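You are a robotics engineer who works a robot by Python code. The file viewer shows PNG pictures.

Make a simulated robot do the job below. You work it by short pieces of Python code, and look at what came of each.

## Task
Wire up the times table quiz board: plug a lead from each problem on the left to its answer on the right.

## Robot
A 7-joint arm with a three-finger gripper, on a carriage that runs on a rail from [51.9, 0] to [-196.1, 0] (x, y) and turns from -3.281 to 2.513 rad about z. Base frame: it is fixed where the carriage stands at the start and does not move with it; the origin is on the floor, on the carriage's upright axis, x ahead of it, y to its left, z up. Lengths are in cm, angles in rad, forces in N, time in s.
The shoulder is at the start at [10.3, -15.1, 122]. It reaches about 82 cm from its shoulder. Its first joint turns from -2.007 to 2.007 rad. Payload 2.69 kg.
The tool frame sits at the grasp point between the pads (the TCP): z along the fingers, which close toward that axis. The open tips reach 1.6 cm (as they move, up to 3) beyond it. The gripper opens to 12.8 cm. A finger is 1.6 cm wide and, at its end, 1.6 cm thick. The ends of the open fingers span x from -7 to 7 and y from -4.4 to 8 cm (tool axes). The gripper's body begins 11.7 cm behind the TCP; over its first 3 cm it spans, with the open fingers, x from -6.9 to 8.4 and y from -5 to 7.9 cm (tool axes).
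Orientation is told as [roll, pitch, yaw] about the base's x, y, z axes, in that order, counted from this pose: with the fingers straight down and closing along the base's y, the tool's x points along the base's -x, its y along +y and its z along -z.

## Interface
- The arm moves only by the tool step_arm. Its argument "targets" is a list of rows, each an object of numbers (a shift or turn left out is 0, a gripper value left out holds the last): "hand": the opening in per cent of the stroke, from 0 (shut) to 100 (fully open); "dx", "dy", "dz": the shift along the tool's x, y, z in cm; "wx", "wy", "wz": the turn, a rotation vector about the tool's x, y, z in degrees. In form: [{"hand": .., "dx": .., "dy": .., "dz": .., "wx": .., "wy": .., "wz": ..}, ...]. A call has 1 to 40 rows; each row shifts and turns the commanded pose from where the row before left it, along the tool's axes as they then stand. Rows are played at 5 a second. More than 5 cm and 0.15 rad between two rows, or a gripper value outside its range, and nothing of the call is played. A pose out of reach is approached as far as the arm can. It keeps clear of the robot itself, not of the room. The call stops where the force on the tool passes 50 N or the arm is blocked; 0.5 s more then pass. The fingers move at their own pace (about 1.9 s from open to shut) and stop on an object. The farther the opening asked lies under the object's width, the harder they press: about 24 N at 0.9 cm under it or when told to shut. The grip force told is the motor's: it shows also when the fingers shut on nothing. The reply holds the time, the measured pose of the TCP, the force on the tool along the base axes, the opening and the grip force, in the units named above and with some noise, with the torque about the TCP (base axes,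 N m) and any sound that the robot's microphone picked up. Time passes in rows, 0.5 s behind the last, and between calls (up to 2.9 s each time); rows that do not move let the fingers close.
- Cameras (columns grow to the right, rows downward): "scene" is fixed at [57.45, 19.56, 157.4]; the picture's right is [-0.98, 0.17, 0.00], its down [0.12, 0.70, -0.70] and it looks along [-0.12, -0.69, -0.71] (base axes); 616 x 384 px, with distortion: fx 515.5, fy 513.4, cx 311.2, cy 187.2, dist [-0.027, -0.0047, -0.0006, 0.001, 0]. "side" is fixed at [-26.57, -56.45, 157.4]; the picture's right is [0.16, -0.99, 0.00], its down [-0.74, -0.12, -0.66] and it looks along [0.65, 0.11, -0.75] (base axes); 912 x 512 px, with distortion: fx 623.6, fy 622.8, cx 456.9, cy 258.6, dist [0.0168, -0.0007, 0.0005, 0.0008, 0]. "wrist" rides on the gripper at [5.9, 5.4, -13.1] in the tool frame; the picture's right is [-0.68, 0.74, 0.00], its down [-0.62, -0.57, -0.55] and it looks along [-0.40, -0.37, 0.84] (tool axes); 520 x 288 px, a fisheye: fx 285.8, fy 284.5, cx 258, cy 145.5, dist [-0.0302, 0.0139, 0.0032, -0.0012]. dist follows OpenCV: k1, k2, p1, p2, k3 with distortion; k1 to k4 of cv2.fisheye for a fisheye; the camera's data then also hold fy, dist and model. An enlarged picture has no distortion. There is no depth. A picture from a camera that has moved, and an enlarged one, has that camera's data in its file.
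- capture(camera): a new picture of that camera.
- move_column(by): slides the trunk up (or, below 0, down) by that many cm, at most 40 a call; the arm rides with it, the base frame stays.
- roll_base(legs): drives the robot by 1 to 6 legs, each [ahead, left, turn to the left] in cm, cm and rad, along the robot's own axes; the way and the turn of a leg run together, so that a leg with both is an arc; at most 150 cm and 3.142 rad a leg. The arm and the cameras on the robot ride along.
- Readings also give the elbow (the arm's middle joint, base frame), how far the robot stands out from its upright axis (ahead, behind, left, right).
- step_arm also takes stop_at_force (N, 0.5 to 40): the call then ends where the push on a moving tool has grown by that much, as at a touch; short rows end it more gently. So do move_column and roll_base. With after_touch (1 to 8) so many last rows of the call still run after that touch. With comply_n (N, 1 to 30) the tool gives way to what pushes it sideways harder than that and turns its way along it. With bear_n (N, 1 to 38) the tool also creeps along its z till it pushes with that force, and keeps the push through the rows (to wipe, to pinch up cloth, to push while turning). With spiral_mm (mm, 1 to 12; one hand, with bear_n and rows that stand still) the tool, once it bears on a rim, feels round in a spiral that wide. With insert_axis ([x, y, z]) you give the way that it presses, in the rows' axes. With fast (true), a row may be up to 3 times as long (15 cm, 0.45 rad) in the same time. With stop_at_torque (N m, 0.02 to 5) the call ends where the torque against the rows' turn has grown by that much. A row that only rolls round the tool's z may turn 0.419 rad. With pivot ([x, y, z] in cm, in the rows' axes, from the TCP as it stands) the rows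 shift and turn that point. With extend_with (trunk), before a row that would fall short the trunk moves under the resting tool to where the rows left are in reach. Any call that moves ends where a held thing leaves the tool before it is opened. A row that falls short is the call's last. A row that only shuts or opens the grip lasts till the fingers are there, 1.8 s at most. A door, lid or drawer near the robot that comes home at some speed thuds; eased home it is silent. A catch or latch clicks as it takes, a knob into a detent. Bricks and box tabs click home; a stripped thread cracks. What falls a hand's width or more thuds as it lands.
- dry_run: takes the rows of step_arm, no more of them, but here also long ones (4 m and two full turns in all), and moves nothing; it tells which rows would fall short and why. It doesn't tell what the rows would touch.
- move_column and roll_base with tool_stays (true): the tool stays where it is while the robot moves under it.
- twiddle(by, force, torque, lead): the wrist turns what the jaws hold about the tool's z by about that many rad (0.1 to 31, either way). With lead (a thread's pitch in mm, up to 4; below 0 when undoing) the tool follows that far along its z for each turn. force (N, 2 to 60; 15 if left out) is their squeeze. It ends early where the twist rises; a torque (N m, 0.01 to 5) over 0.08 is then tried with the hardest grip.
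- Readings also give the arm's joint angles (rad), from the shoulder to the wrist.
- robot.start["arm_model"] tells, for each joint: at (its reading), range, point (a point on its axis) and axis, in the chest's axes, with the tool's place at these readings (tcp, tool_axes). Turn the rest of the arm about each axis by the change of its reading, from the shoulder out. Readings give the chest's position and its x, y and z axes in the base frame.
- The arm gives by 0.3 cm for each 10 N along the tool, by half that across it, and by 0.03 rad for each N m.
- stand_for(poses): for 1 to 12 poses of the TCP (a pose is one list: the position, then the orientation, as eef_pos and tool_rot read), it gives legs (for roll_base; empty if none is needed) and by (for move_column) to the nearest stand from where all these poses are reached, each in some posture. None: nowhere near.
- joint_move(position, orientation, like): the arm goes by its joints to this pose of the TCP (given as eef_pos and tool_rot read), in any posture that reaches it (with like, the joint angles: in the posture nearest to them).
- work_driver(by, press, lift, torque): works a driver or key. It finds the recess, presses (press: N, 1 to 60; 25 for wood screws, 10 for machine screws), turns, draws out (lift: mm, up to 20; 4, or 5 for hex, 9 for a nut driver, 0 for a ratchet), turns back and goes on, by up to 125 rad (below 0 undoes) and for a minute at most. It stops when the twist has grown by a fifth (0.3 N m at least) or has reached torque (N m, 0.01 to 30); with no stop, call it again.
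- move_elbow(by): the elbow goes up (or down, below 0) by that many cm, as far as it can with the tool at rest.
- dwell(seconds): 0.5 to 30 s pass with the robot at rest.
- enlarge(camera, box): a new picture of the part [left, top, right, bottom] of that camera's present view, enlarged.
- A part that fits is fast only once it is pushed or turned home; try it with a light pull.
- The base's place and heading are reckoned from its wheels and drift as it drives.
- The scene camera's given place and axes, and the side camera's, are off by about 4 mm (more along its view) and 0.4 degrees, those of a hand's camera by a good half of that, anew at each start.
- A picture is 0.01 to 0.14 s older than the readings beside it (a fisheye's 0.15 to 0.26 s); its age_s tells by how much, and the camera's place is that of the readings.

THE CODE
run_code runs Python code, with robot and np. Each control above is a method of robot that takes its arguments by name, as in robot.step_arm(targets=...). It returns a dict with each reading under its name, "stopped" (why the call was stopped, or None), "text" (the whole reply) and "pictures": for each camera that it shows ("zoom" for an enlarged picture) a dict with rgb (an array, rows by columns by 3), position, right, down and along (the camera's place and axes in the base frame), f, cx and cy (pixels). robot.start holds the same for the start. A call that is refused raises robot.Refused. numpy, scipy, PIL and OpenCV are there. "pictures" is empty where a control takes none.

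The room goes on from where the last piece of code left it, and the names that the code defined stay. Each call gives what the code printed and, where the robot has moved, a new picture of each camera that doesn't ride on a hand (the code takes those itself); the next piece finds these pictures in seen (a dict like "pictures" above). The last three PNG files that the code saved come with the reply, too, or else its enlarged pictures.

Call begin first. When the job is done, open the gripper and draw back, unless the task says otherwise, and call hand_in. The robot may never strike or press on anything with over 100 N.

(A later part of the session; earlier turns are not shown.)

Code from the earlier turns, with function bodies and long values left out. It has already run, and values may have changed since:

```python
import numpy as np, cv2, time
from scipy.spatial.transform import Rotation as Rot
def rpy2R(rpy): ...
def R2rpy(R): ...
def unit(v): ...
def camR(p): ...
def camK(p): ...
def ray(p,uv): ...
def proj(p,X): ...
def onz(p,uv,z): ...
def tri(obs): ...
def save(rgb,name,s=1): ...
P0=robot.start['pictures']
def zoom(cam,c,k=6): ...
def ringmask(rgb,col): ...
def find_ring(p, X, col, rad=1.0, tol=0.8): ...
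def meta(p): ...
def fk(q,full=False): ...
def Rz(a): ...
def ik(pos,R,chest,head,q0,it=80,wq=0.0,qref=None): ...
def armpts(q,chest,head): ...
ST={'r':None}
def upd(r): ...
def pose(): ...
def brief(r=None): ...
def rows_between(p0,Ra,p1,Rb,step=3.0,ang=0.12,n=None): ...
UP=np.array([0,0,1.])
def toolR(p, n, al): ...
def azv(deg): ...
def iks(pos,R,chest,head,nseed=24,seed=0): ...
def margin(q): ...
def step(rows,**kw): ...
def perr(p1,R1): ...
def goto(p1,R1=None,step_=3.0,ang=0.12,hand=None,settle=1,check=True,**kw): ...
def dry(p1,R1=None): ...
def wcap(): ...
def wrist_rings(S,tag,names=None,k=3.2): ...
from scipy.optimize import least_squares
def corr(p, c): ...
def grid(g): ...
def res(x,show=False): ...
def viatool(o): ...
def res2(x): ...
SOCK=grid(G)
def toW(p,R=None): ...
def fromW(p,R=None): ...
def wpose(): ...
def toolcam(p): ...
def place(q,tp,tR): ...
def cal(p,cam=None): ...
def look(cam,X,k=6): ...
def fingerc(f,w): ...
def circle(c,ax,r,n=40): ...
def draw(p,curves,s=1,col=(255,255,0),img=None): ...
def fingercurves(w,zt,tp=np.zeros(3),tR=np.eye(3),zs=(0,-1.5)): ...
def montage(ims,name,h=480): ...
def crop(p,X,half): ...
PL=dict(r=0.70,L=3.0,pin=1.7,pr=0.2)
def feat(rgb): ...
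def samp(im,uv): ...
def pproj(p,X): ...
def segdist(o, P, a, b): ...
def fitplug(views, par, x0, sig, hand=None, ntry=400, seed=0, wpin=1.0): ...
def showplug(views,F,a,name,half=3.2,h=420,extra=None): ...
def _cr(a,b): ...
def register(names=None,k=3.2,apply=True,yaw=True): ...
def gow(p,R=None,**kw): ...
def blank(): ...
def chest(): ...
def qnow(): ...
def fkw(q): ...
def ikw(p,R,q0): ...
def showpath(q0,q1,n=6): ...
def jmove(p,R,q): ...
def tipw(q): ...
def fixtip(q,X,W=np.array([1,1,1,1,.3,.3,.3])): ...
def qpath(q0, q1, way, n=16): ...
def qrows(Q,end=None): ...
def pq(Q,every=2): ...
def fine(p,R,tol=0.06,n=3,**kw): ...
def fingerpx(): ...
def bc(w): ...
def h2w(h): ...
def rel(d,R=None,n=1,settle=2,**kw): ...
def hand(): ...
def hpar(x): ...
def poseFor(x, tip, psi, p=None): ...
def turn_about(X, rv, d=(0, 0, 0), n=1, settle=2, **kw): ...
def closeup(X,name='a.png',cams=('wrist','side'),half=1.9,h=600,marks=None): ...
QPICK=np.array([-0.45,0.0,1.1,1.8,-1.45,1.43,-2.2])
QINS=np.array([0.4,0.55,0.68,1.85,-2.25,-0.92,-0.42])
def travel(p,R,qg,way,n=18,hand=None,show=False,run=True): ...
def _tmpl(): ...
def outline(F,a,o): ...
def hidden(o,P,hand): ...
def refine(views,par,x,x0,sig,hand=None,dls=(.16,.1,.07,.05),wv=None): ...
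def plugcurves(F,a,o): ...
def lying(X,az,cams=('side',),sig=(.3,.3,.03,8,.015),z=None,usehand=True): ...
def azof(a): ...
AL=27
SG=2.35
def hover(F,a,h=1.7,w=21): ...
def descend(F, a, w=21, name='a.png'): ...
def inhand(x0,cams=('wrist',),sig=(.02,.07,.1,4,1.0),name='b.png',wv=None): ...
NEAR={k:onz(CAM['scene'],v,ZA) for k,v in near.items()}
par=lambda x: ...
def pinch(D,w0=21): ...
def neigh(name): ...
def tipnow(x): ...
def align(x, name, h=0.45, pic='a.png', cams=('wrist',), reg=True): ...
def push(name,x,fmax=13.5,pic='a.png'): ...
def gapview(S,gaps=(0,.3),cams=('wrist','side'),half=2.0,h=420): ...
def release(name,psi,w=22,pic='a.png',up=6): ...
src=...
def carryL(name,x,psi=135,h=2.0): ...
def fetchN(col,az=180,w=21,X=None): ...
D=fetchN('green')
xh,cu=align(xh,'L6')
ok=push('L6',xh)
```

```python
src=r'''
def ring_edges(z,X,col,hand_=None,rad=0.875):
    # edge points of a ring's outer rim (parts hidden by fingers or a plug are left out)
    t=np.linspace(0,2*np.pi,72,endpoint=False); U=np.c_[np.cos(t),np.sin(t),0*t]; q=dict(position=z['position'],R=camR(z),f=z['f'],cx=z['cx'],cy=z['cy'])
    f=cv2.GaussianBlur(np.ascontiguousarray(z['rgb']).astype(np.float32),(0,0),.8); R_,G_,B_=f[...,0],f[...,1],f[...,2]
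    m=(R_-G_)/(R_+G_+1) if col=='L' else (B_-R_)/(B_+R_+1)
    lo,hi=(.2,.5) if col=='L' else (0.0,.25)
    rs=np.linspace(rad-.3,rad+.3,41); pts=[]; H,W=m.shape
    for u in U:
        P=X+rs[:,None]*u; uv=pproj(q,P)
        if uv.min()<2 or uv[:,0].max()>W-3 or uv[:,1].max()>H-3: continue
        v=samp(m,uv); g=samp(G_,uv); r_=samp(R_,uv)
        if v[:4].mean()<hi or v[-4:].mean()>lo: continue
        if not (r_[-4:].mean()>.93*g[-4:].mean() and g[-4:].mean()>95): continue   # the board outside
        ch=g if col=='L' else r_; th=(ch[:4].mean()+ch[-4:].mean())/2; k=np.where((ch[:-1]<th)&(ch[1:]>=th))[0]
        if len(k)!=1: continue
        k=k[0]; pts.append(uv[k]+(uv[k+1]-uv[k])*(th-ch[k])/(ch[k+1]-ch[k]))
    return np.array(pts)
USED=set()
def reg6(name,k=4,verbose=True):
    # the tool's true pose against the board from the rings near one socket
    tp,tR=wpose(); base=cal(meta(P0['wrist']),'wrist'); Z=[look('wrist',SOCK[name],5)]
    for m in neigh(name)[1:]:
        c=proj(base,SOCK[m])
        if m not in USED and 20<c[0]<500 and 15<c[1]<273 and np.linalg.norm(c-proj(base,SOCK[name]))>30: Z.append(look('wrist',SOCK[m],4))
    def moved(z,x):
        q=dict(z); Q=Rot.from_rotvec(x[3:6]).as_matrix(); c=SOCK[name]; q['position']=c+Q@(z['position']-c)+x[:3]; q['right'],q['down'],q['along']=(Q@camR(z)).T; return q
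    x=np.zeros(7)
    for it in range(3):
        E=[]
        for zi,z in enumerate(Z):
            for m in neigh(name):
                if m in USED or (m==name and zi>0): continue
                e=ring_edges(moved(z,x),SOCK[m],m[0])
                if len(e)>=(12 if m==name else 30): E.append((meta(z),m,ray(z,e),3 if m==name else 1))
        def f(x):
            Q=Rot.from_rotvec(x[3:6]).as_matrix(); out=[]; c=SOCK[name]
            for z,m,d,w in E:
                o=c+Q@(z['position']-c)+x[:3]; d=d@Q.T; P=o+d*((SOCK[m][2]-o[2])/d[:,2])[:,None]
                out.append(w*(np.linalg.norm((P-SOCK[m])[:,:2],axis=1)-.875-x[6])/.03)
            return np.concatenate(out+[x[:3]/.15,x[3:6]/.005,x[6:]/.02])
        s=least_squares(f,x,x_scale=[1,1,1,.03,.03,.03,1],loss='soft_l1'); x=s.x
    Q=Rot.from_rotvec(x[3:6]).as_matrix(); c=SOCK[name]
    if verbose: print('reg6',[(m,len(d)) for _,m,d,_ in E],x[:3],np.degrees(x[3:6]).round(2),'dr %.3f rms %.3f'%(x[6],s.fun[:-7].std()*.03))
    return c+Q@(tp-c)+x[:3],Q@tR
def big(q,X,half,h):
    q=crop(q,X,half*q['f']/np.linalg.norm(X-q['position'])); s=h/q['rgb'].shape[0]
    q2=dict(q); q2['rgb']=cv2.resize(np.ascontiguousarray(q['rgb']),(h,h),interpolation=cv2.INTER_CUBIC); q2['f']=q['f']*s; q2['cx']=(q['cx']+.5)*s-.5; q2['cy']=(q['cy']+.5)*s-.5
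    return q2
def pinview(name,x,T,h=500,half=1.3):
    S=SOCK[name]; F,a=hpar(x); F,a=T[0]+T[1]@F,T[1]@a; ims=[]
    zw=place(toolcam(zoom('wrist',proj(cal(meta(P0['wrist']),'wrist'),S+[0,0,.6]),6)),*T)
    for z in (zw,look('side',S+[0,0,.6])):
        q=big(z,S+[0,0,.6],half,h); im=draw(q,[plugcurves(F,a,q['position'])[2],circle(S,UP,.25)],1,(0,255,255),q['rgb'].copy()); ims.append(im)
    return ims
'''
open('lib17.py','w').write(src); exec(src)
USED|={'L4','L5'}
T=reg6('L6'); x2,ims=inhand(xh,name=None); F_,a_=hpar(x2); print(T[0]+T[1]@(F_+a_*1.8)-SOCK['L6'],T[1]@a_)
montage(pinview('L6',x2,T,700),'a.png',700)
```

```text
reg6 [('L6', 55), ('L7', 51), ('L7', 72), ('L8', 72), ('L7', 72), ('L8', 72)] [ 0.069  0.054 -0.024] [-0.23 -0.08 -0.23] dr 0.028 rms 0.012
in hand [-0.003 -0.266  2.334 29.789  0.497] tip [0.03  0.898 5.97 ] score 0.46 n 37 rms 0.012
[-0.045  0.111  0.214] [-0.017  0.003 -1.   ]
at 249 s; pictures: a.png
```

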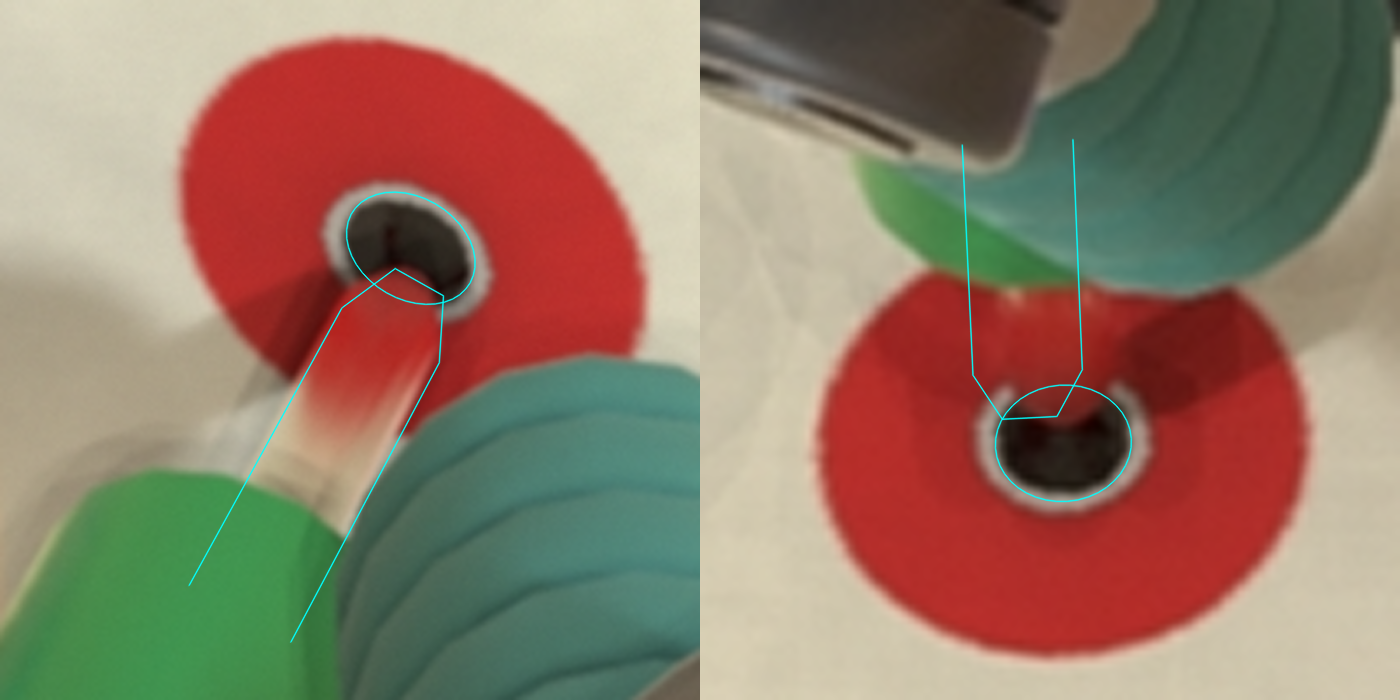

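```python
src=r'''
PL0=dict(x0=0.0)
def inhand2(x0,T,sig=(.08,.07,.15,3,1.0),cams=('wrist','side'),coarse=True,h=330):
    tp,tR=T
    def par(x): F,a=hpar(x); return tp+tR@F,tR@a
    F,a=par(np.array(x0,float)); vs=[]
    for c in cams:
        if c=='wrist': vs.append(place(toolcam(zoom('wrist',proj(cal(meta(P0['wrist']),'wrist'),F),5)),*T))
        else: vs.append(look(c,F,6))
    hd=(tp,tR,ST['r']['gripper_width']); x=np.array(x0,float)
    if coarse: F,a,x,s=fitplug(vs,par,x0,sig,hand=hd,ntry=100)
    F,a,x,q=refine(vs,par,x,x0,sig,hand=hd,dls=(.14,.1,.07,.05))
    Ft,at=hpar(x); print('in hand',x,'tip',Ft+at*1.8,'n %d rms %.3f'%q)
    ims=[]
    for v in vs:
        q=big(v,F+a*.5,1.9,h); ims.append(draw(q,plugcurves(F,a,q['position'])[::2],1,(0,255,255),q['rgb'].copy()))
    return x,ims
def tipT_(x,T):
    F,a=hpar(x); return T[0]+T[1]@(F+a*PL['pin']),T[1]@a
'''
open('lib18.py','w').write(src); exec(src)
x3,ims=inhand2(xh,T,h=450); print(tipT_(x3,T)[0]-SOCK['L6'])
rel([0,0,1.0],n=3); T=reg6('L6'); x4,ims2=inhand2(x3,T,h=450); print(tipT_(x4,T)[0]-SOCK['L6'])
montage(ims+ims2,'a.png',450)
```

```text
in hand [ 0.021 -0.285  2.282 32.346 -0.065] tip [0.016 1.133 6.051] n 42 rms 0.014
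[-0.148  0.238  0.259]
reg6 [('L6', 70), ('L7', 56), ('L7', 72), ('L8', 72), ('L7', 72), ('L8', 72)] [0.166 0.143 0.11 ] [-0.28 -0.05 -0.19] dr 0.025 rms 0.005
in hand [ 0.026 -0.295  2.224 34.591  0.148] tip [0.036 1.232 5.93 ] n 38 rms 0.014
[-0.228  0.32   1.281]
at 255 s; pictures: scene, side, a.png
```

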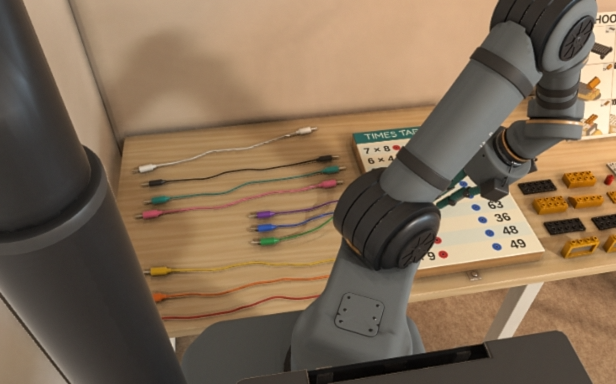

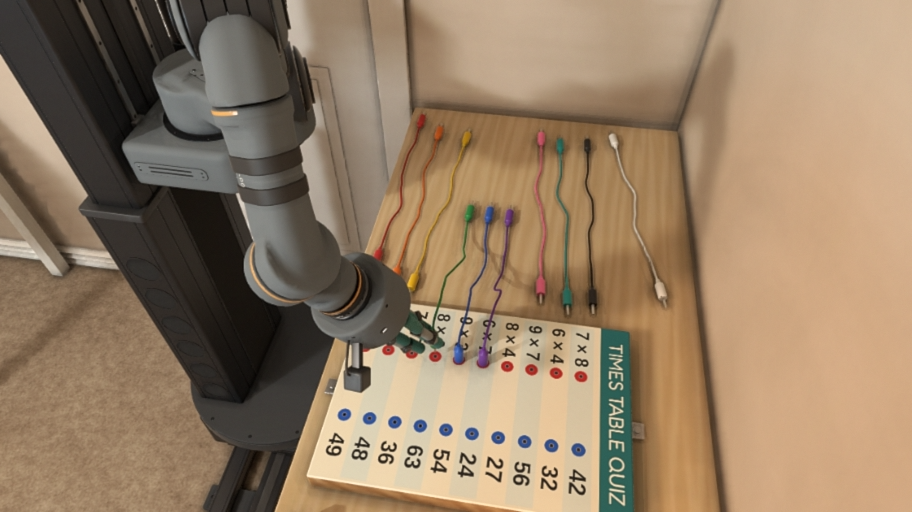

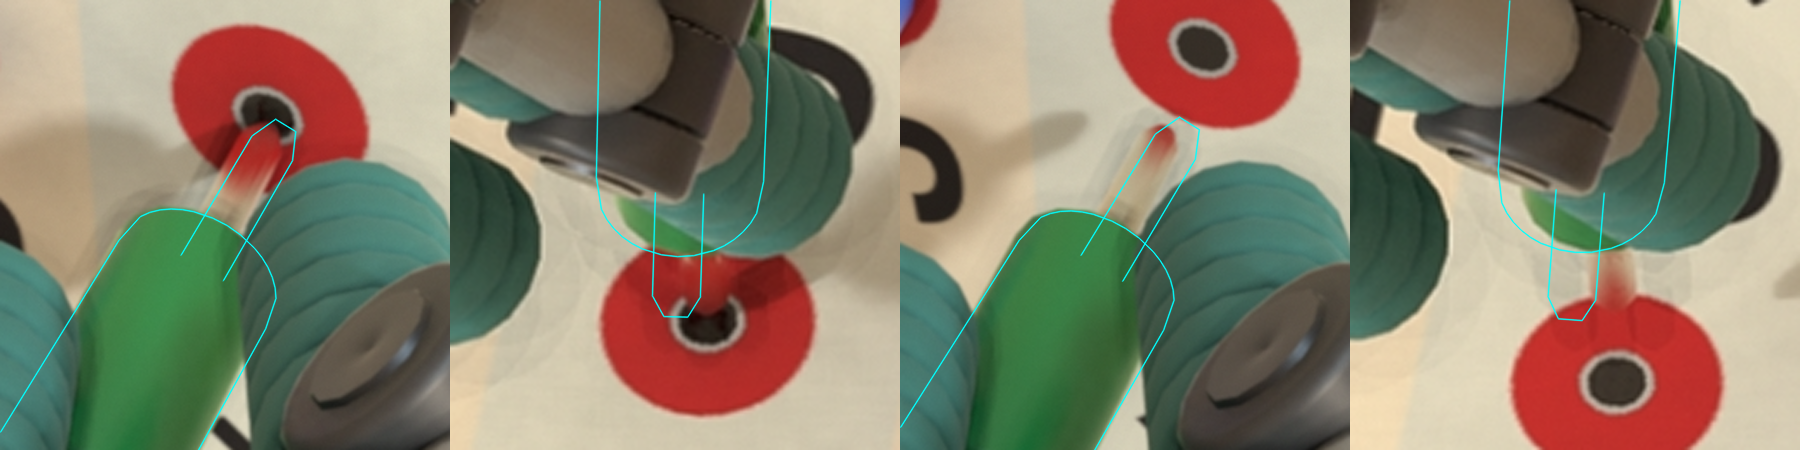

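```python
src=r'''
def locate(x0,T,h=400,sig=(.02,.07,.1,3,1.0),second='side',span=.55):
    # the wrist view fixes the plug across its sight line; a second view fixes the distance along it
    tp,tR=T
    def par(x): F,a=hpar(x); return tp+tR@F,tR@a
    F,a=par(np.array(x0,float)); vw=place(toolcam(zoom('wrist',proj(cal(meta(P0['wrist']),'wrist'),F),5)),*T); hd=(tp,tR,ST['r']['gripper_width'])
    F,a,x,s=fitplug([vw],par,x0,sig,hand=hd,ntry=100); F,a,x,q=refine([vw],par,x,x0,sig,hand=hd,dls=(.14,.1,.07,.05))
    vs=look(second,F+a*.8,6); qs=dict(position=vs['position'],R=camR(vs),f=vs['f'],cx=vs['cx'],cy=vs['cy']); ft=feat(vs['rgb'])
    d=unit(F+a*1.5-vw['position']); ts=np.arange(-span,span+.01,.025); sc=[]
    for t in ts:
        P,N,K=outline(F+d*t,a,qs['position']); ok=(K<9)&~hidden(qs['position'],P,hd)
        for i in np.where(K==1)[0]:   # pin points that the body hides
            if segdist(qs['position'],P[i:i+1],F+d*t-a*.35,F+d*t-a*2.5)[0]<.72: ok[i]=False
        g=np.linalg.norm(samp(ft,pproj(qs,P[ok]+N[ok]*.04))-samp(ft,pproj(qs,P[ok]-N[ok]*.04)),axis=1)
        sc.append(np.tanh(g/.04).sum()/max(ok.sum(),12))
    sc=np.array(sc); k=int(np.argmax(sc)); lo,hi=max(0,k-2),min(len(ts),k+3); w=(sc[lo:hi]-sc[lo:hi].min()+1e-9)**2; t=(ts[lo:hi]*w).sum()/w.sum()
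    F2=F+d*t; ims=[]
    for v in (vw,vs):
        qq=big(v,F2+a*.7,1.7,h); ims.append(draw(qq,plugcurves(F2,a,qq['position'])[::2],1,(0,255,255),qq['rgb'].copy()))
    print('in hand',x,'n %d rms %.3f'%q,'| along sight %.2f score %.2f (median %.2f)'%(t,sc[k],np.median(sc)),'tip in tool',tR.T@(F2+a*1.8-tp))
    return dict(x=x,t=t,sc=sc[k],tipT=tR.T@(F2+a*1.8-tp),tip=F2+a*1.8,a=a,ims=ims,vw=vw,vs=vs,d=d,T=T)
'''
open('lib19.py','w').write(src); exec(src)
L1_=locate(xh,T); print(L1_['tip']-SOCK['L6'],L1_['a'])
rel([0,0,.8],n=3); T=reg6('L6'); L2_=locate(xh,T); print(L2_['tip']-SOCK['L6'],L2_['a'])
montage(L1_['ims']+L2_['ims'],'a.png',400)
```

```text
in hand [ 0.004 -0.309  2.287 33.375  0.382] n 33 rms 0.014 | along sight 0.55 score 0.58 (median 0.31) tip in tool [-0.124  1.065  6.545]
[0.198 0.117 0.824] [-0.06   0.048 -0.997]
reg6 [('L6', 72), ('L7', 61), ('L7', 72), ('L8', 72), ('L7', 72), ('L8', 72)] [ 0.216  0.048 -0.071] [-0.35  0.04 -0.23] dr 0.026 rms 0.005
in hand [-0.003 -0.272  2.346 29.358  0.297] n 37 rms 0.009 | along sight 0.20 score 0.74 (median 0.51) tip in tool [-0.038  0.942  6.384]
[0.154 0.051 1.861] [-0.01  0.   -1.  ]
at 261 s; pictures: scene, side, a.png
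```

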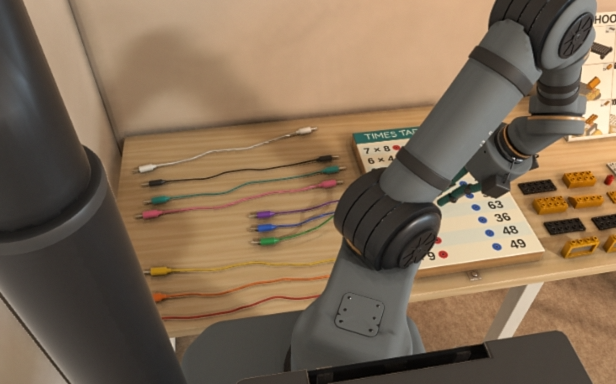

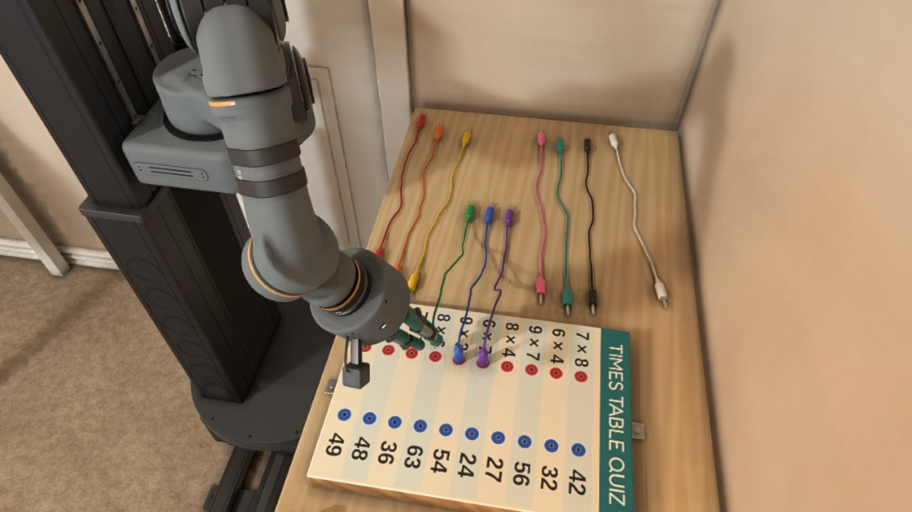

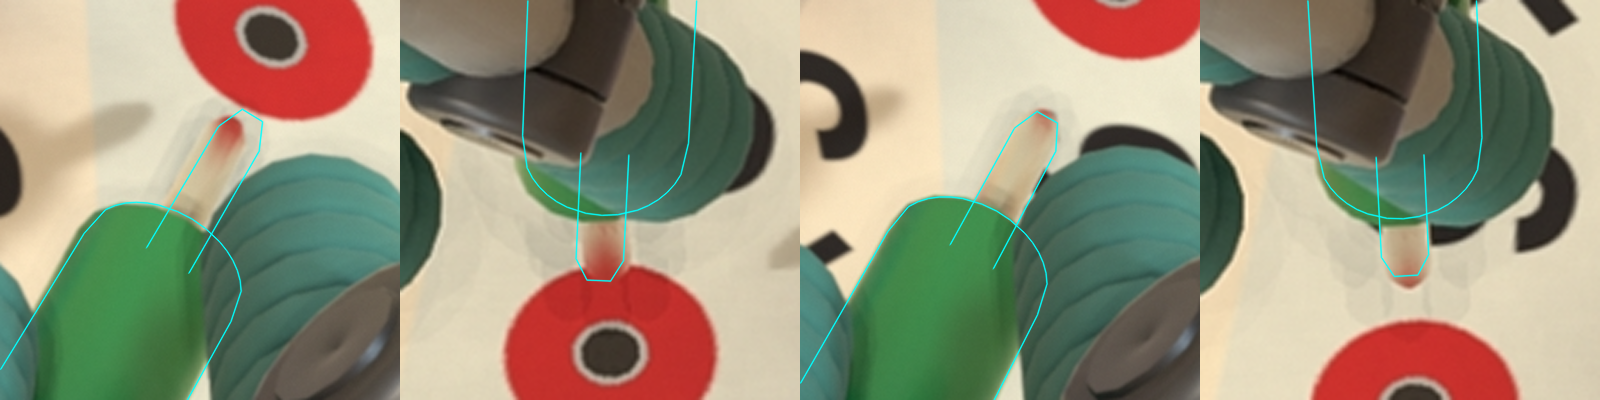

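```python
src=r'''
def seat(name,tipT,h0,dvec,fmax=13.5,pic='a.png'):
    # h0: the tip's height over the board now; dvec: the level direction that is least sure
    S=SOCK[name]; u=unit(dvec*[1,1,0]); v=np.cross(UP,u)
    def dep(): tp,tR=wpose(); return S[2]-(tp+tR@tipT)[2]
    off0=dep()+h0   # what the readings are off by
    if h0>.45:
        r=rel([0,0,-(h0-.35)],n=4,settle=0,stop_at_force=3)
        if r['stopped']: brief(); raise RuntimeError('touched on the way down')
    cur=np.zeros(3); h=min(h0,.35)
    for k,o in enumerate([0*u,-.09*u,.09*u,.08*v,-.08*v,-.17*u,.17*u]):
        if k: rel(o-cur,settle=0); cur=o
        r=rel([0,0,-(h+.42)],n=int((h+.42)/.07),settle=2,stop_at_force=3.0); d=dep()
        if not(r['stopped'] and d<.27): break
        print('rim at depth %.2f with offset'%d,o,r['wrist_force']); rel([0,0,.3],settle=1); h=.3
    else:
        closeup(S+[0,0,.7],name=pic,h=500); return False
    log=[]; zz=0
    for i in range(16):
        r=rel([0,0,-.2],n=3,settle=3,stop_at_force=9); f=r.get('mean force',r['wrist_force']); d=dep()
        log.append('%.2f:%.1f(%.1f,%.1f)'%(d,f[2],f[0],f[1]))
        if r['stopped'] or f[2]>fmax or np.hypot(f[0],f[1])>8 or d>2.35: break
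    print(' '.join(log)); brief()
    ok=d>1.45 and f[2]>10
    if not ok: montage(gapview(S),pic,420)
    return ok
def aim(L,name,extra=(0,0,0),upright=True):
    S=SOCK[name]; d=S-L['tip']+np.array(extra,float); h=-d[2]; d[2]=0; rv=np.cross(L['a'],-UP)
    if not upright or np.linalg.norm(rv)<.02: rv=rv*0
    tp,tR=wpose(); turn_about(tp+tR@L['tipT'],rv,d=d,n=2,settle=1)
    return h
'''
open('lib20.py','w').write(src); exec(src)
h=aim(L2_,'L6',extra=(.02,0,0)); ok=seat('L6',L2_['tipT'],h,L2_['d']); print(ok)
if ok:
    USED.add('L6'); release('L6',135)
    t=tipw(qnow()); X=NEAR['yellow']
    travel([X[0]+4.5,X[1],92.5],toolR(azv(176),UP,AL),QPICK,[[t[0]+2,t[1],max(t[2],92)],[32,(t[1]+X[1])/2,93]],hand=21); print(qnow())
    LY={}
    for c in ('yellow','orange','red'):
        F,a,s,vs=lying(NEAR[c],177,sig=(.4,.4,.03,10,.015)); LY[c]=(F,a); print(c,F-a*2.35)
    z=look('side',NEAR['orange'],6); save(draw(z,sum([plugcurves(*LY[c],z['position']) for c in LY],[]),1,(0,255,255)),'b.png')
```

```text
0.38:1.3(-0.0,1.9) 0.55:3.6(0.4,0.1) 0.94:2.1(0.6,2.1) 1.05:2.7(0.6,2.6) 1.24:4.5(0.3,1.1) 1.28:7.4(0.8,2.0) 1.37:10.0(0.6,1.7) 1.77:7.7(0.2,1.9) 1.73:8.7(0.4,2.0) 1.72:13.2(0.9,1.6) 1.72:19.1(1.0,0.9)
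t 282.5 pos [19.77, -43.44, 83.57] rot [-0.517, 0.001, 0.784] F [1.0, 0.95, 19.14] w 1.63 g 24.0 stop None
True
t 289.6 pos [17.01, -40.57, 90.53] rot [-0.503, 0.001, 0.784] F [0.03, 0.03, 0.11] w 2.84 g 0.1 stop None
register 5 rings; shift [0.081 0.106 0.07 ] yaw -0.0000 rms 0.010
[-1.014  0.813  0.742  2.372 -1.651  1.306 -1.96 ]
lying ('side',) [ 35.002 -38.117  76.777] az 175.7 pitch 0.006 score 0.49 n 58 rms 0.006
yellow [ 37.346 -38.294  76.764]
lying ('side',) [ 35.764 -35.064  76.777] az 179.6 pitch 0.005 score 0.50 n 60 rms 0.006
orange [ 38.113 -35.079  76.764]
lying ('side',) [ 39.244 -31.066  76.774] az 179.9 pitch 0.004 score 0.41 n 59 rms 0.006
red [ 41.594 -31.071  76.765]
at 295 s; pictures: scene, side, a.png, b.png
```

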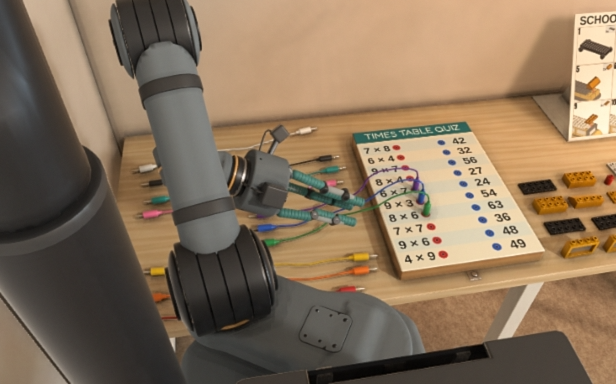

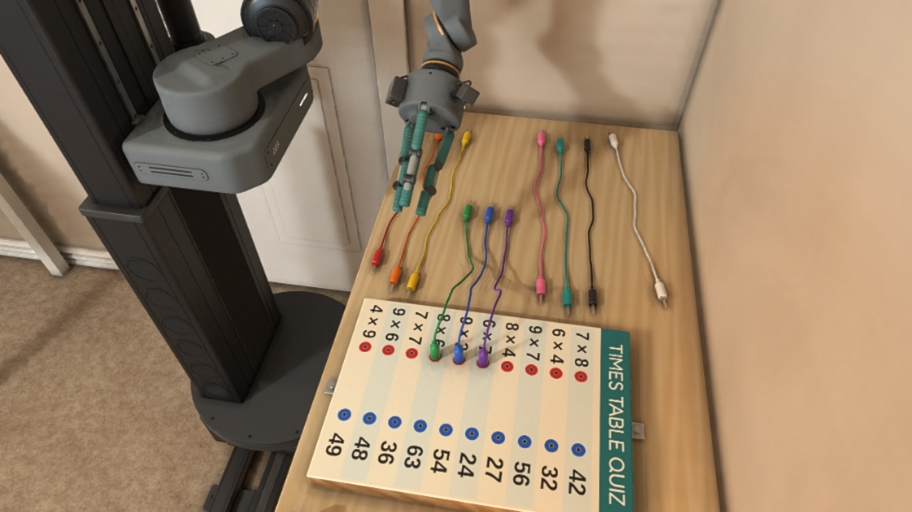

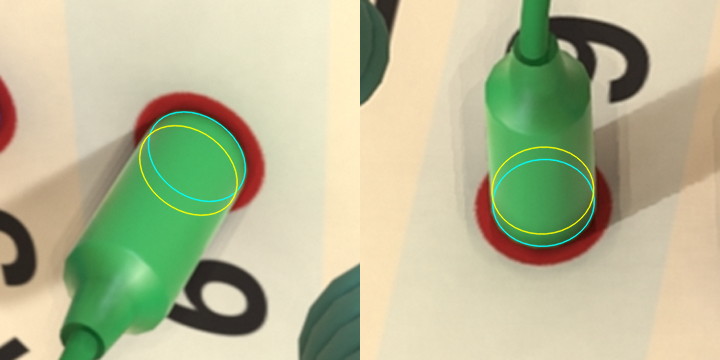

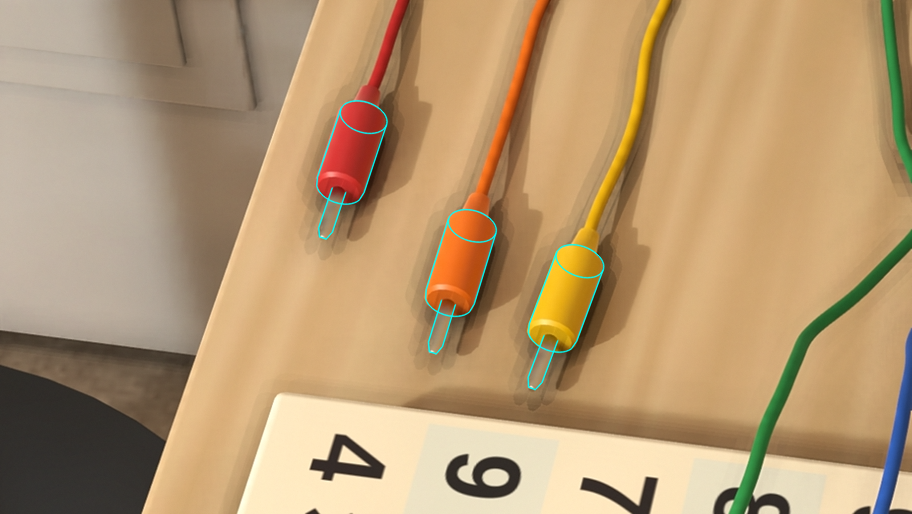

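```python
src=open('lib19.py').read().replace("F,a,x,s=fitplug([vw],par,x0,sig,hand=hd,ntry=100); F,a,x,q=refine([vw],par,x,x0,sig,hand=hd,dls=(.14,.1,.07,.05))","F,a,x,q=refine([vw],par,x0,x0,sig,hand=hd,dls=dls)").replace("span=.55)","span=.55,dls=(.09,.07,.05),t0=.17)").replace("sc=np.array(sc); k","sc=np.array(sc)-.15*((ts-t0)/.35)**2*.5; k")
src+=r'''
def pinch(D,w0=21):
    rel(D['side']*(D['off']@D['side'])+[0,0,.03],settle=0); w1=17 if w0>=20 else 16
    step([{'hand':w1},{}]); rel([0,0,-.10-.028*(w0-w1)],settle=1)
    step([{'hand':0},{}]); r=rel([0,0,2],n=4); brief()
    if not 1.45<r['gripper_width']<1.85: raise RuntimeError('odd grip')
    x0=np.array([0,-.27,SG+D['off']@D['ap']-.11,AL+1,0]); tp,tR=wpose()
    def par(x): F,a=hpar(x); return tp+tR@F,tR@a
    v=look('wrist',par(x0)[0],5); F,a,x,q=refine([v],par,x0,x0,(.02,.07,.1,2.5,1.0),hand=hand(),dls=(.14,.1,.07,.05)); print('lifted',x,'n %d rms %.3f'%q)
    qq=big(v,F+a*.3,2.2,300); D['lift']=draw(qq,plugcurves(F,a,qq['position'])[::2],1,(0,255,255),qq['rgb'].copy())
    montage(D.get('i0',[])+D['ims']+[D['lift']],'b.png',300)
    return x
def grab(X,az,w=21,sig=(.4,.4,.03,10,.015),cams=('side',),FA=None,bias=0):
    if FA is None:
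        F,a,s,vs=lying(X,az,cams,sig=sig); i0=showplug(vs,F,a,None,h=300)
        if s<.2: montage(i0,'a.png',300); raise RuntimeError('check the side fit')
    else: F,a=FA; i0=[]
    ph,Rh=hover(F,a,w=w); gow(ph+[0,0,3],Rh,settle=0,stop_at_force=5,hand=w); gow(ph,Rh,step_=1.5,settle=2,stop_at_force=3)
    D=descend(F,a,w=w,name=None); D['i0']=i0; montage(i0+D['ims'],'b.png',300)
    if not(.7<D['touch']<1.15) or abs(D['off']@D['side'])>.35 or abs(D['off']@D['ap'])>.35: raise RuntimeError('check the straddle')
    return D
def toN(X,az=180,w=21):
    t=tipw(qnow()); travel([X[0]+4.5,X[1],92.5],toolR(azv(az),UP,AL),QPICK,[[t[0]+2,t[1],max(t[2],92)],[32,(t[1]+X[1])/2,93]],hand=w)
def sight(name,x,**kw):
    T=reg6(name); L=locate(x,T,**kw); print('tip-socket',L['tip']-SOCK[name],'axis',L['a']); montage(L['ims'],'a.png',400); return L
def finish(L,name,psi,extra=(0,0,0),w=22,pic='c.png'):
    h=aim(L,name,extra); ok=seat(name,L['tipT'],h,L['d'],pic=pic)
    if not ok: raise RuntimeError('not seated')
    USED.add(name); release(name,psi,w=w,pic=pic)
'''
open('lib21.py','w').write(src); exec(src)
step([{'hand':26},{'hand':19}])
D=grab(None,176,w=19,FA=LY['yellow']); xh=pinch(D,19); carryL('L7',xh); print(qnow()); L=sight('L7',xh)
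```

```text
lying ('wrist',) [ 34.997 -38.04   76.77 ] az 176.2 pitch -0.000 score 0.49 n 41 rms 0.011
corr [ 0.064 -0.018  0.   ] height 1.93
touch: finger centre over table 0.93 [0.06, 0.34, 0.62]
lying ('wrist',) [ 35.133 -38.193  76.792] az 176.0 pitch 0.000 score 0.50 n 55 rms 0.011
off: along -0.06 across 0.01
t 314.5 pos [39.19, -38.42, 80.67] rot [1.099, -0.002, 1.49] F [0.16, 0.3, 0.08] w 1.67 g 23.7 stop None
lifted [ 0.006 -0.273  2.244 28.492 -0.328] n 35 rms 0.016
[ 0.36   0.901  0.623  2.073 -2.253 -0.929 -0.766]
reg6 [('L7', 72), ('L8', 57), ('L8', 72), ('L9', 72), ('L8', 72), ('L9', 72)] [ 0.069 -0.085 -0.098] [ 0.05 -0.25 -0.15] dr 0.030 rms 0.004
in hand [ 0.01  -0.3    2.219 29.369  0.933] n 35 rms 0.011 | along sight 0.19 score 0.72 (median 0.26) tip in tool [0.023 0.858 6.273]
tip-socket [ 0.131 -0.235  1.832] axis [-0.019 -0.006 -1.   ]
at 321 s; pictures: scene, side, b.png, a.png
```

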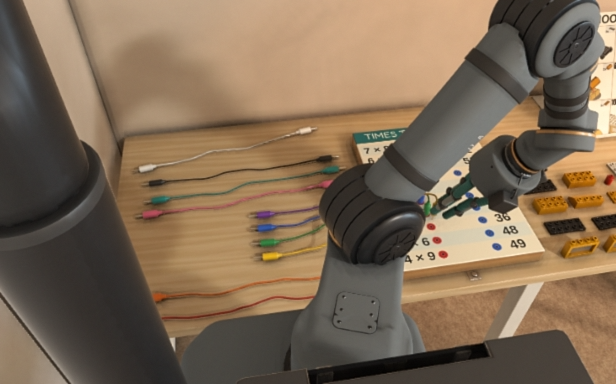

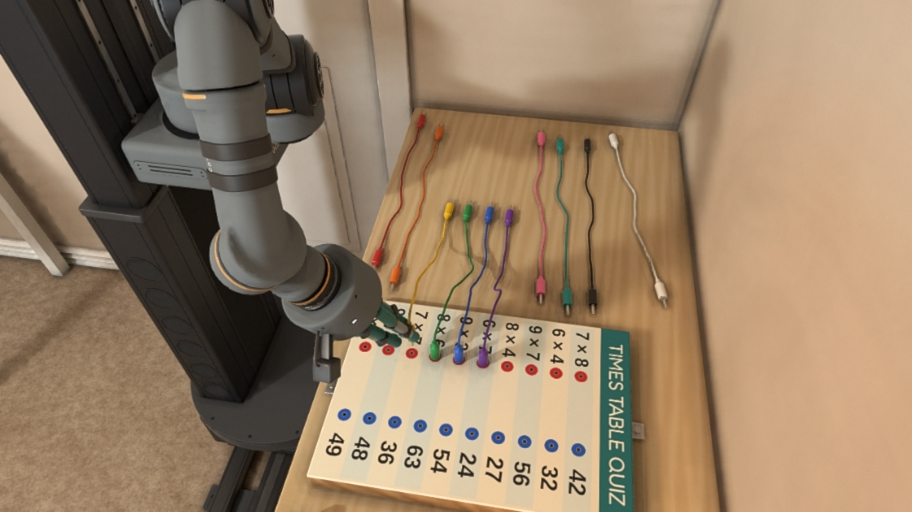

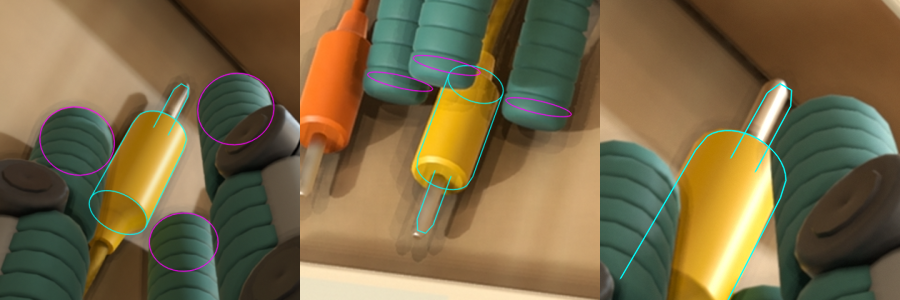

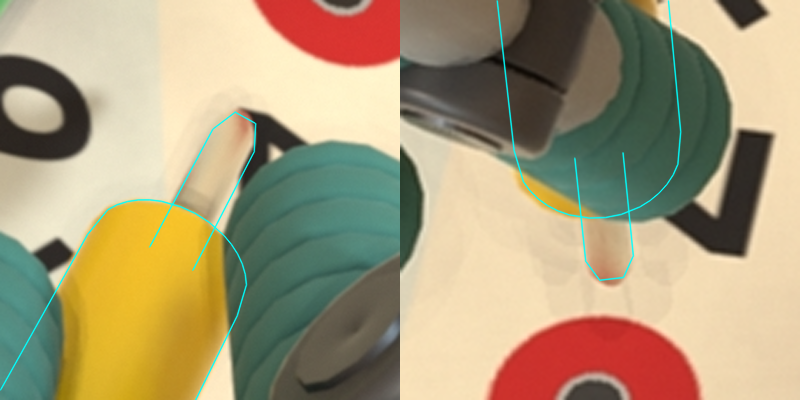

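```python
finish(L,'L7',135)
toN(NEAR['orange']); D=grab(NEAR['orange'],180); xh=pinch(D); carryL('L8',xh); print(qnow()); L=sight('L8',xh)
```

```text
0.32:0.8(1.1,1.9) 0.64:3.4(1.1,1.2) 0.83:2.1(0.5,2.0) 0.97:2.7(0.6,2.3) 1.17:4.3(0.1,0.4) 1.15:5.8(0.4,0.6) 1.16:9.0(0.4,2.2) 1.50:8.0(0.8,0.5) 1.77:9.3(0.8,0.1) 1.78:13.9(0.8,1.7)
t 342.0 pos [19.82, -39.91, 83.33] rot [-0.507, 0.005, 0.778] F [0.75, 1.68, 13.95] w 1.67 g 23.8 stop None
t 348.8 pos [16.97, -36.82, 90.64] rot [-0.502, 0.001, 0.777] F [0.67, -0.17, 0.3] w 2.85 g 0.0 stop None
register 3 rings; shift [ 0.032 -0.104 -0.065] yaw -0.0000 rms 0.006
lying ('side',) [ 35.764 -35.058  76.775] az 179.8 pitch 0.004 score 0.50 n 60 rms 0.006
lying ('wrist',) [ 35.908 -35.378  76.769] az 179.8 pitch 0.000 score 0.38 n 26 rms 0.012
corr [ 0.228 -0.247  0.   ] height 1.94
touch: finger centre over table 0.83 [-0.21, 0.25, -0.15]
lying ('wrist',) [ 35.858 -35.208  76.69 ] az 180.0 pitch 0.001 score 0.37 n 61 rms 0.012
off: along 0.03 across -0.26
t 373.5 pos [40.03, -35.17, 80.87] rot [1.097, 0.0, 1.562] F [0.18, -0.23, 0.05] w 1.64 g 24.0 stop None
lifted [-0.002 -0.276  2.25  28.794 -0.475] n 33 rms 0.009
[ 0.302  1.08   0.62   2.068 -2.314 -0.979 -0.815]
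reg6 [('L8', 72), ('L9', 57), ('L9', 72)] [-0.024 -0.017  0.04 ] [-0.03 -0.4  -0.02] dr 0.030 rms 0.005
in hand [ 0.002 -0.3    2.264 28.919 -0.283] n 35 rms 0.011 | along sight 0.09 score 0.81 (median 0.38) tip in tool [-0.042  0.874  6.232]
tip-socket [ 0.121 -0.027  1.755] axis [ 0.002 -0.    -1.   ]
at 380 s; pictures: scene, side, c.png, b.png, a.png
```

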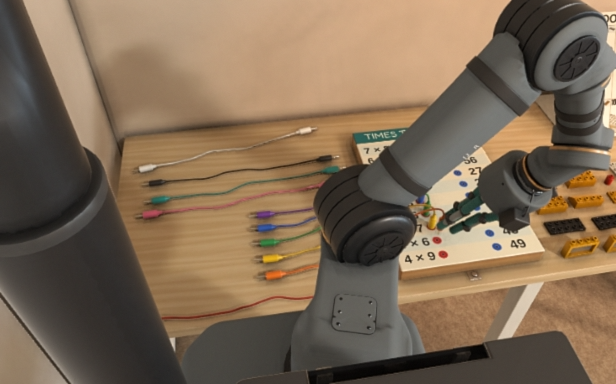

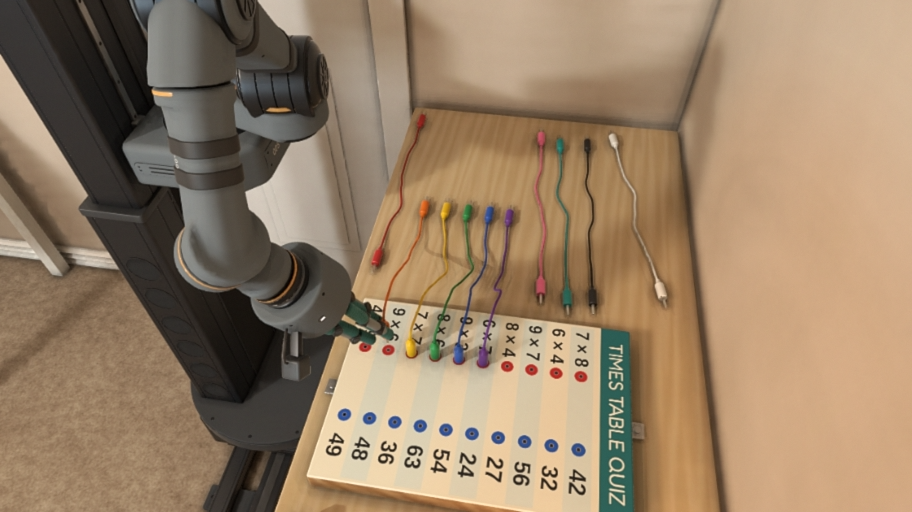

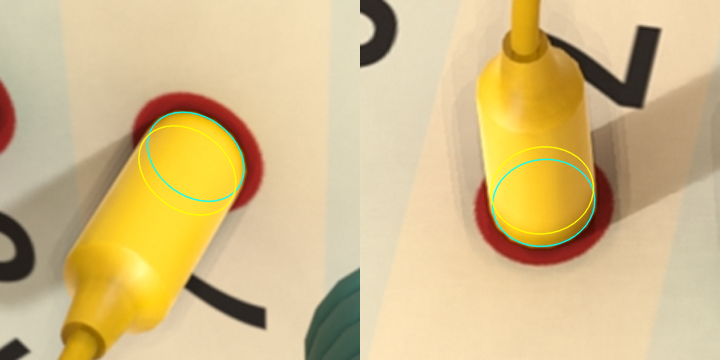

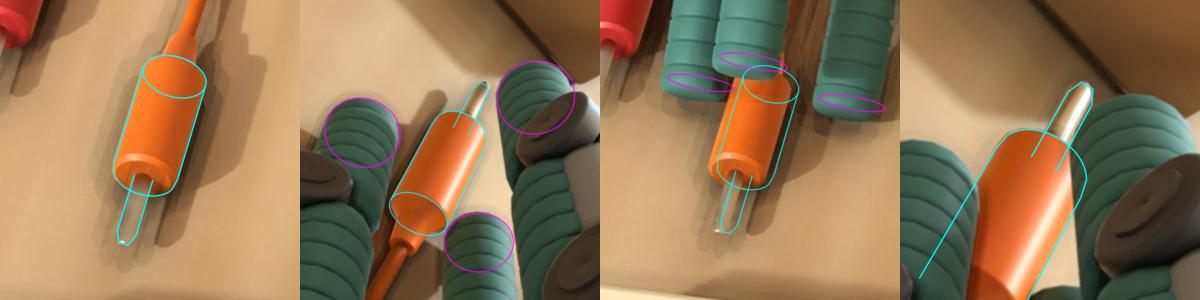

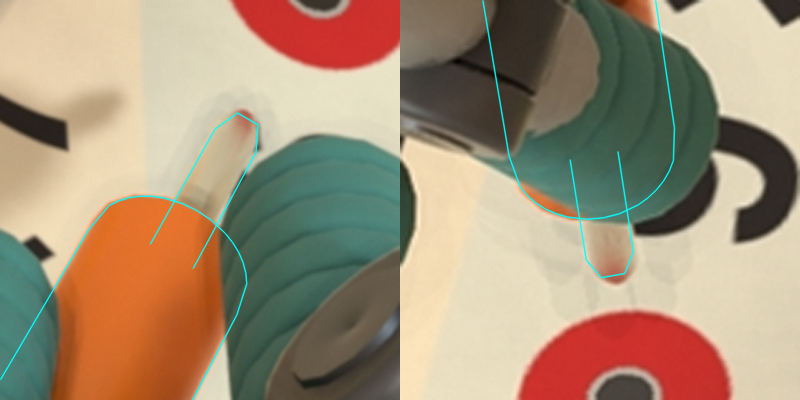

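```python
_s=open('lib15.py').read(); _s=_s[_s.index('def descend'):].replace("rel(d,settle=1);","rel(d*(.8 if s>.45 else .5),settle=1);")
open('lib22.py','w').write(_s); exec(_s)
finish(L,'L8',135,extra=(.01,.02,0))
toN(NEAR['red']); D=grab(NEAR['red'],180); xh=pinch(D); carryL('L9',xh); print(qnow()); L=sight('L9',xh)
```

```text
0.47:2.5(-0.4,-0.3) 0.69:2.7(0.2,1.3) 0.81:2.9(0.4,-0.8) 1.15:3.0(0.4,0.7) 1.20:5.6(0.3,-0.8) 1.37:8.9(-0.2,1.2) 1.38:8.0(0.6,1.1) 1.57:8.0(0.2,0.9) 1.79:11.8(-1.1,0.9) 1.79:17.6(0.4,-0.0)
t 400.9 pos [19.85, -36.3, 83.33] rot [-0.516, 0.01, 0.789] F [0.42, -0.01, 17.61] w 1.64 g 23.7 stop None
t 407.6 pos [16.89, -33.64, 90.65] rot [-0.504, 0.001, 0.79] F [0.0, -0.32, -0.01] w 2.83 g 0.0 stop None
register 1 rings; shift [0.115 0.101 0.068] yaw 0.0000 rms 0.000
lying ('side',) [ 39.248 -31.067  76.776] az 179.9 pitch 0.005 score 0.41 n 59 rms 0.006
lying ('wrist',) [ 39.459 -31.272  76.769] az 180.3 pitch 0.000 score 0.40 n 30 rms 0.013
corr [ 0.12 -0.12  0.  ] height 1.83
touch: finger centre over table 0.95 [0.07, -0.12, 0.3]
lying ('wrist',) [ 39.422 -31.12   76.813] az 180.4 pitch 0.000 score 0.39 n 59 rms 0.012
off: along -0.06 across -0.14
t 433.0 pos [43.54, -31.18, 80.76] rot [1.096, -0.001, 1.577] F [0.22, -0.37, 0.17] w 1.62 g 23.8 stop None
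lifted [-0.001 -0.287  2.15  29.05  -0.084] n 34 rms 0.010
[ 0.18   1.333  0.602  1.972 -2.374 -1.14  -0.756]
reg6 [('L9', 72)] [-0.067  0.005 -0.152] [-0.03 -0.3   0.  ] dr 0.029 rms 0.006
in hand [ 0.003 -0.316  2.161 29.471  0.091] n 33 rms 0.012 | along sight 0.00 score 0.73 (median 0.28) tip in tool [0.008 0.863 6.056]
tip-socket [-0.185  0.015  1.853] axis [-0.002  0.001 -1.   ]
at 440 s; pictures: scene, side, c.png, b.png, a.png
```

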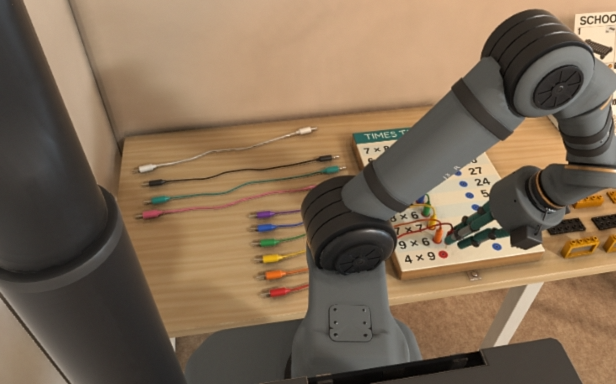

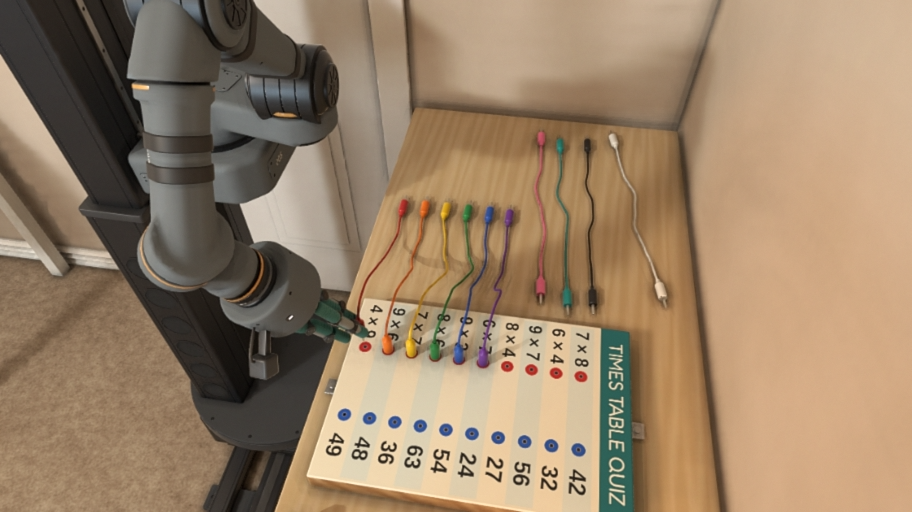

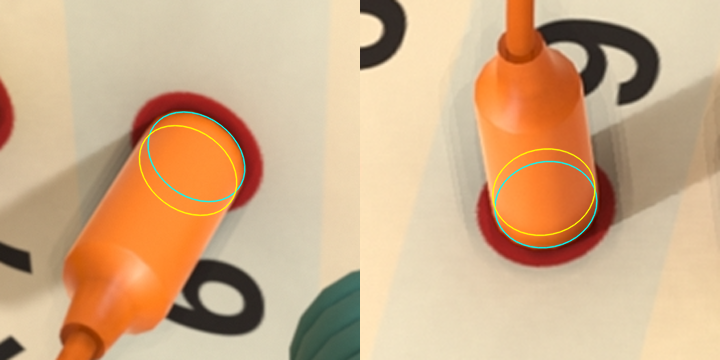

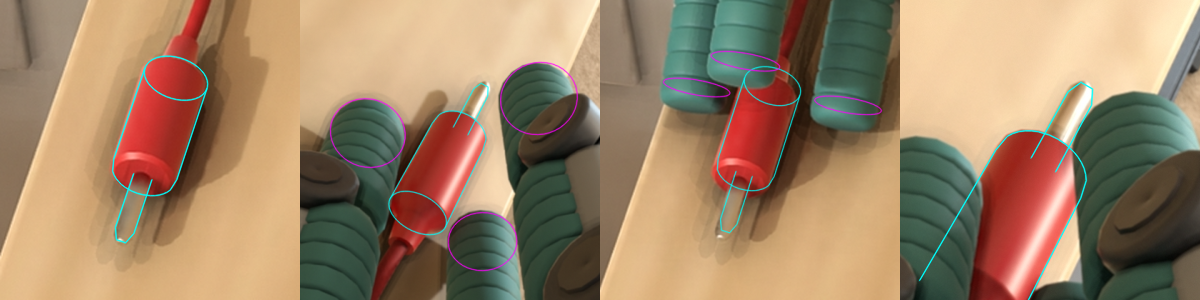

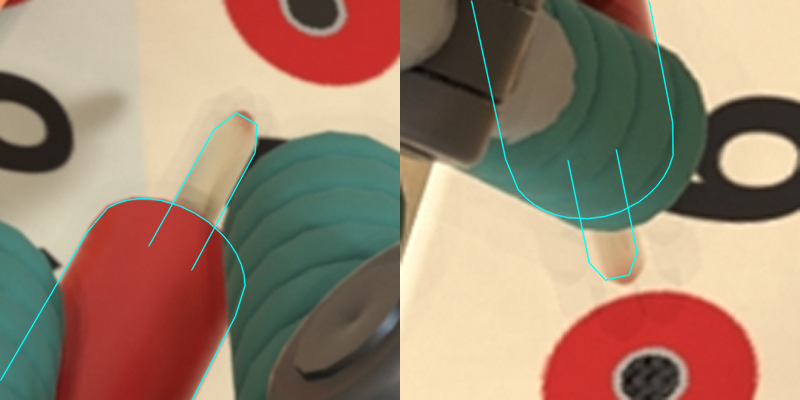

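```python
finish(L,'L9',135,extra=(.0,.02,0))
toN(NEAR['pink'],az=183); D=grab(NEAR['pink'],183); print(qnow(),chest())
xh=np.array([0,-.29,2.2,29,0])
for nm in ('L3','L2','L1','L0'):
    for psi in (165,180):
        p,R=poseFor(xh,SOCK[nm]+[0,0,0],psi); print(nm,psi,ikw(p,R,QINS))
```

```text
rim at depth -0.01 with offset [ 0. -0. -0.] [0.1, 0.2, -0.2]
0.39:3.3(0.1,2.3) 0.67:2.1(0.2,-0.3) 0.73:2.9(0.4,0.0) 1.05:4.9(0.2,1.0) 1.10:6.8(0.0,-0.5) 1.15:9.5(0.0,1.0) 1.46:7.6(-0.6,1.1) 1.56:9.1(-0.8,1.0) 1.56:14.8(-0.4,0.4)
t 462.3 pos [19.77, -32.89, 83.33] rot [-0.519, 0.005, 0.778] F [-0.43, 0.4, 14.78] w 1.62 g 24.2 stop None
t 469.0 pos [16.89, -30.01, 90.66] rot [-0.514, 0.004, 0.776] F [0.3, -0.03, 0.12] w 2.84 g 0.1 stop None
no rings
lying ('side',) [ 37.306 -59.28   76.786] az 184.3 pitch 0.011 score 0.52 n 60 rms 0.009
lying ('wrist',) [ 37.342 -59.233  76.771] az -175.0 pitch 0.000 score 0.49 n 46 rms 0.010
corr [-0.197  0.151  0.   ] height 1.87
touch: finger centre over table 0.86 [0.19, -0.4, 0.48]
lying ('wrist',) [ 37.461 -59.207  76.721] az -175.0 pitch 0.000 score 0.45 n 55 rms 0.012
off: along -0.11 across -0.02
[-0.803  0.614  1.337  1.424 -1.689  1.382 -2.37 ] (array([ 47.68,   0.17, 108.94]), -1.5784961746226434)
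L3 165 (array([ 0.528,  0.27 ,  1.001,  1.254, -2.273, -1.425, -0.372]), np.float64(1.0513763613866838e-05))
L3 180 (array([ 0.58 ,  0.151,  1.133,  0.956, -2.25 , -1.704, -0.342]), np.float64(3.70215149537661e-05))
L2 165 (array([ 0.55 ,  0.19 ,  1.098,  1.034, -2.228, -1.538, -0.227]), np.float64(1.2728823806805188e-05))
L2 180 (array([ 0.632,  0.038,  1.322,  0.533, -2.104, -1.977, -0.074]), np.float64(5.391923904260695e-05))
L1 165 (array([ 0.592,  0.089,  1.246,  0.702, -2.152, -1.723, -0.017]), np.float64(1.1169199893869451e-05))
L1 180 (array([ 0.494,  0.179,  1.435,  0.275, -1.997, -2.152,  0.078]), np.float64(0.06744126453545309))
L0 165 (array([ 0.787, -0.205,  1.451,  0.242, -2.022, -1.957,  0.295]), np.float64(0.04418774496105171))
L0 180 (array([ 0.723, -0.155,  1.439,  0.262, -2.01 , -2.072,  0.132]), np.float64(0.1476137507146842))
at 484 s; pictures: scene, side, c.png, b.png
```

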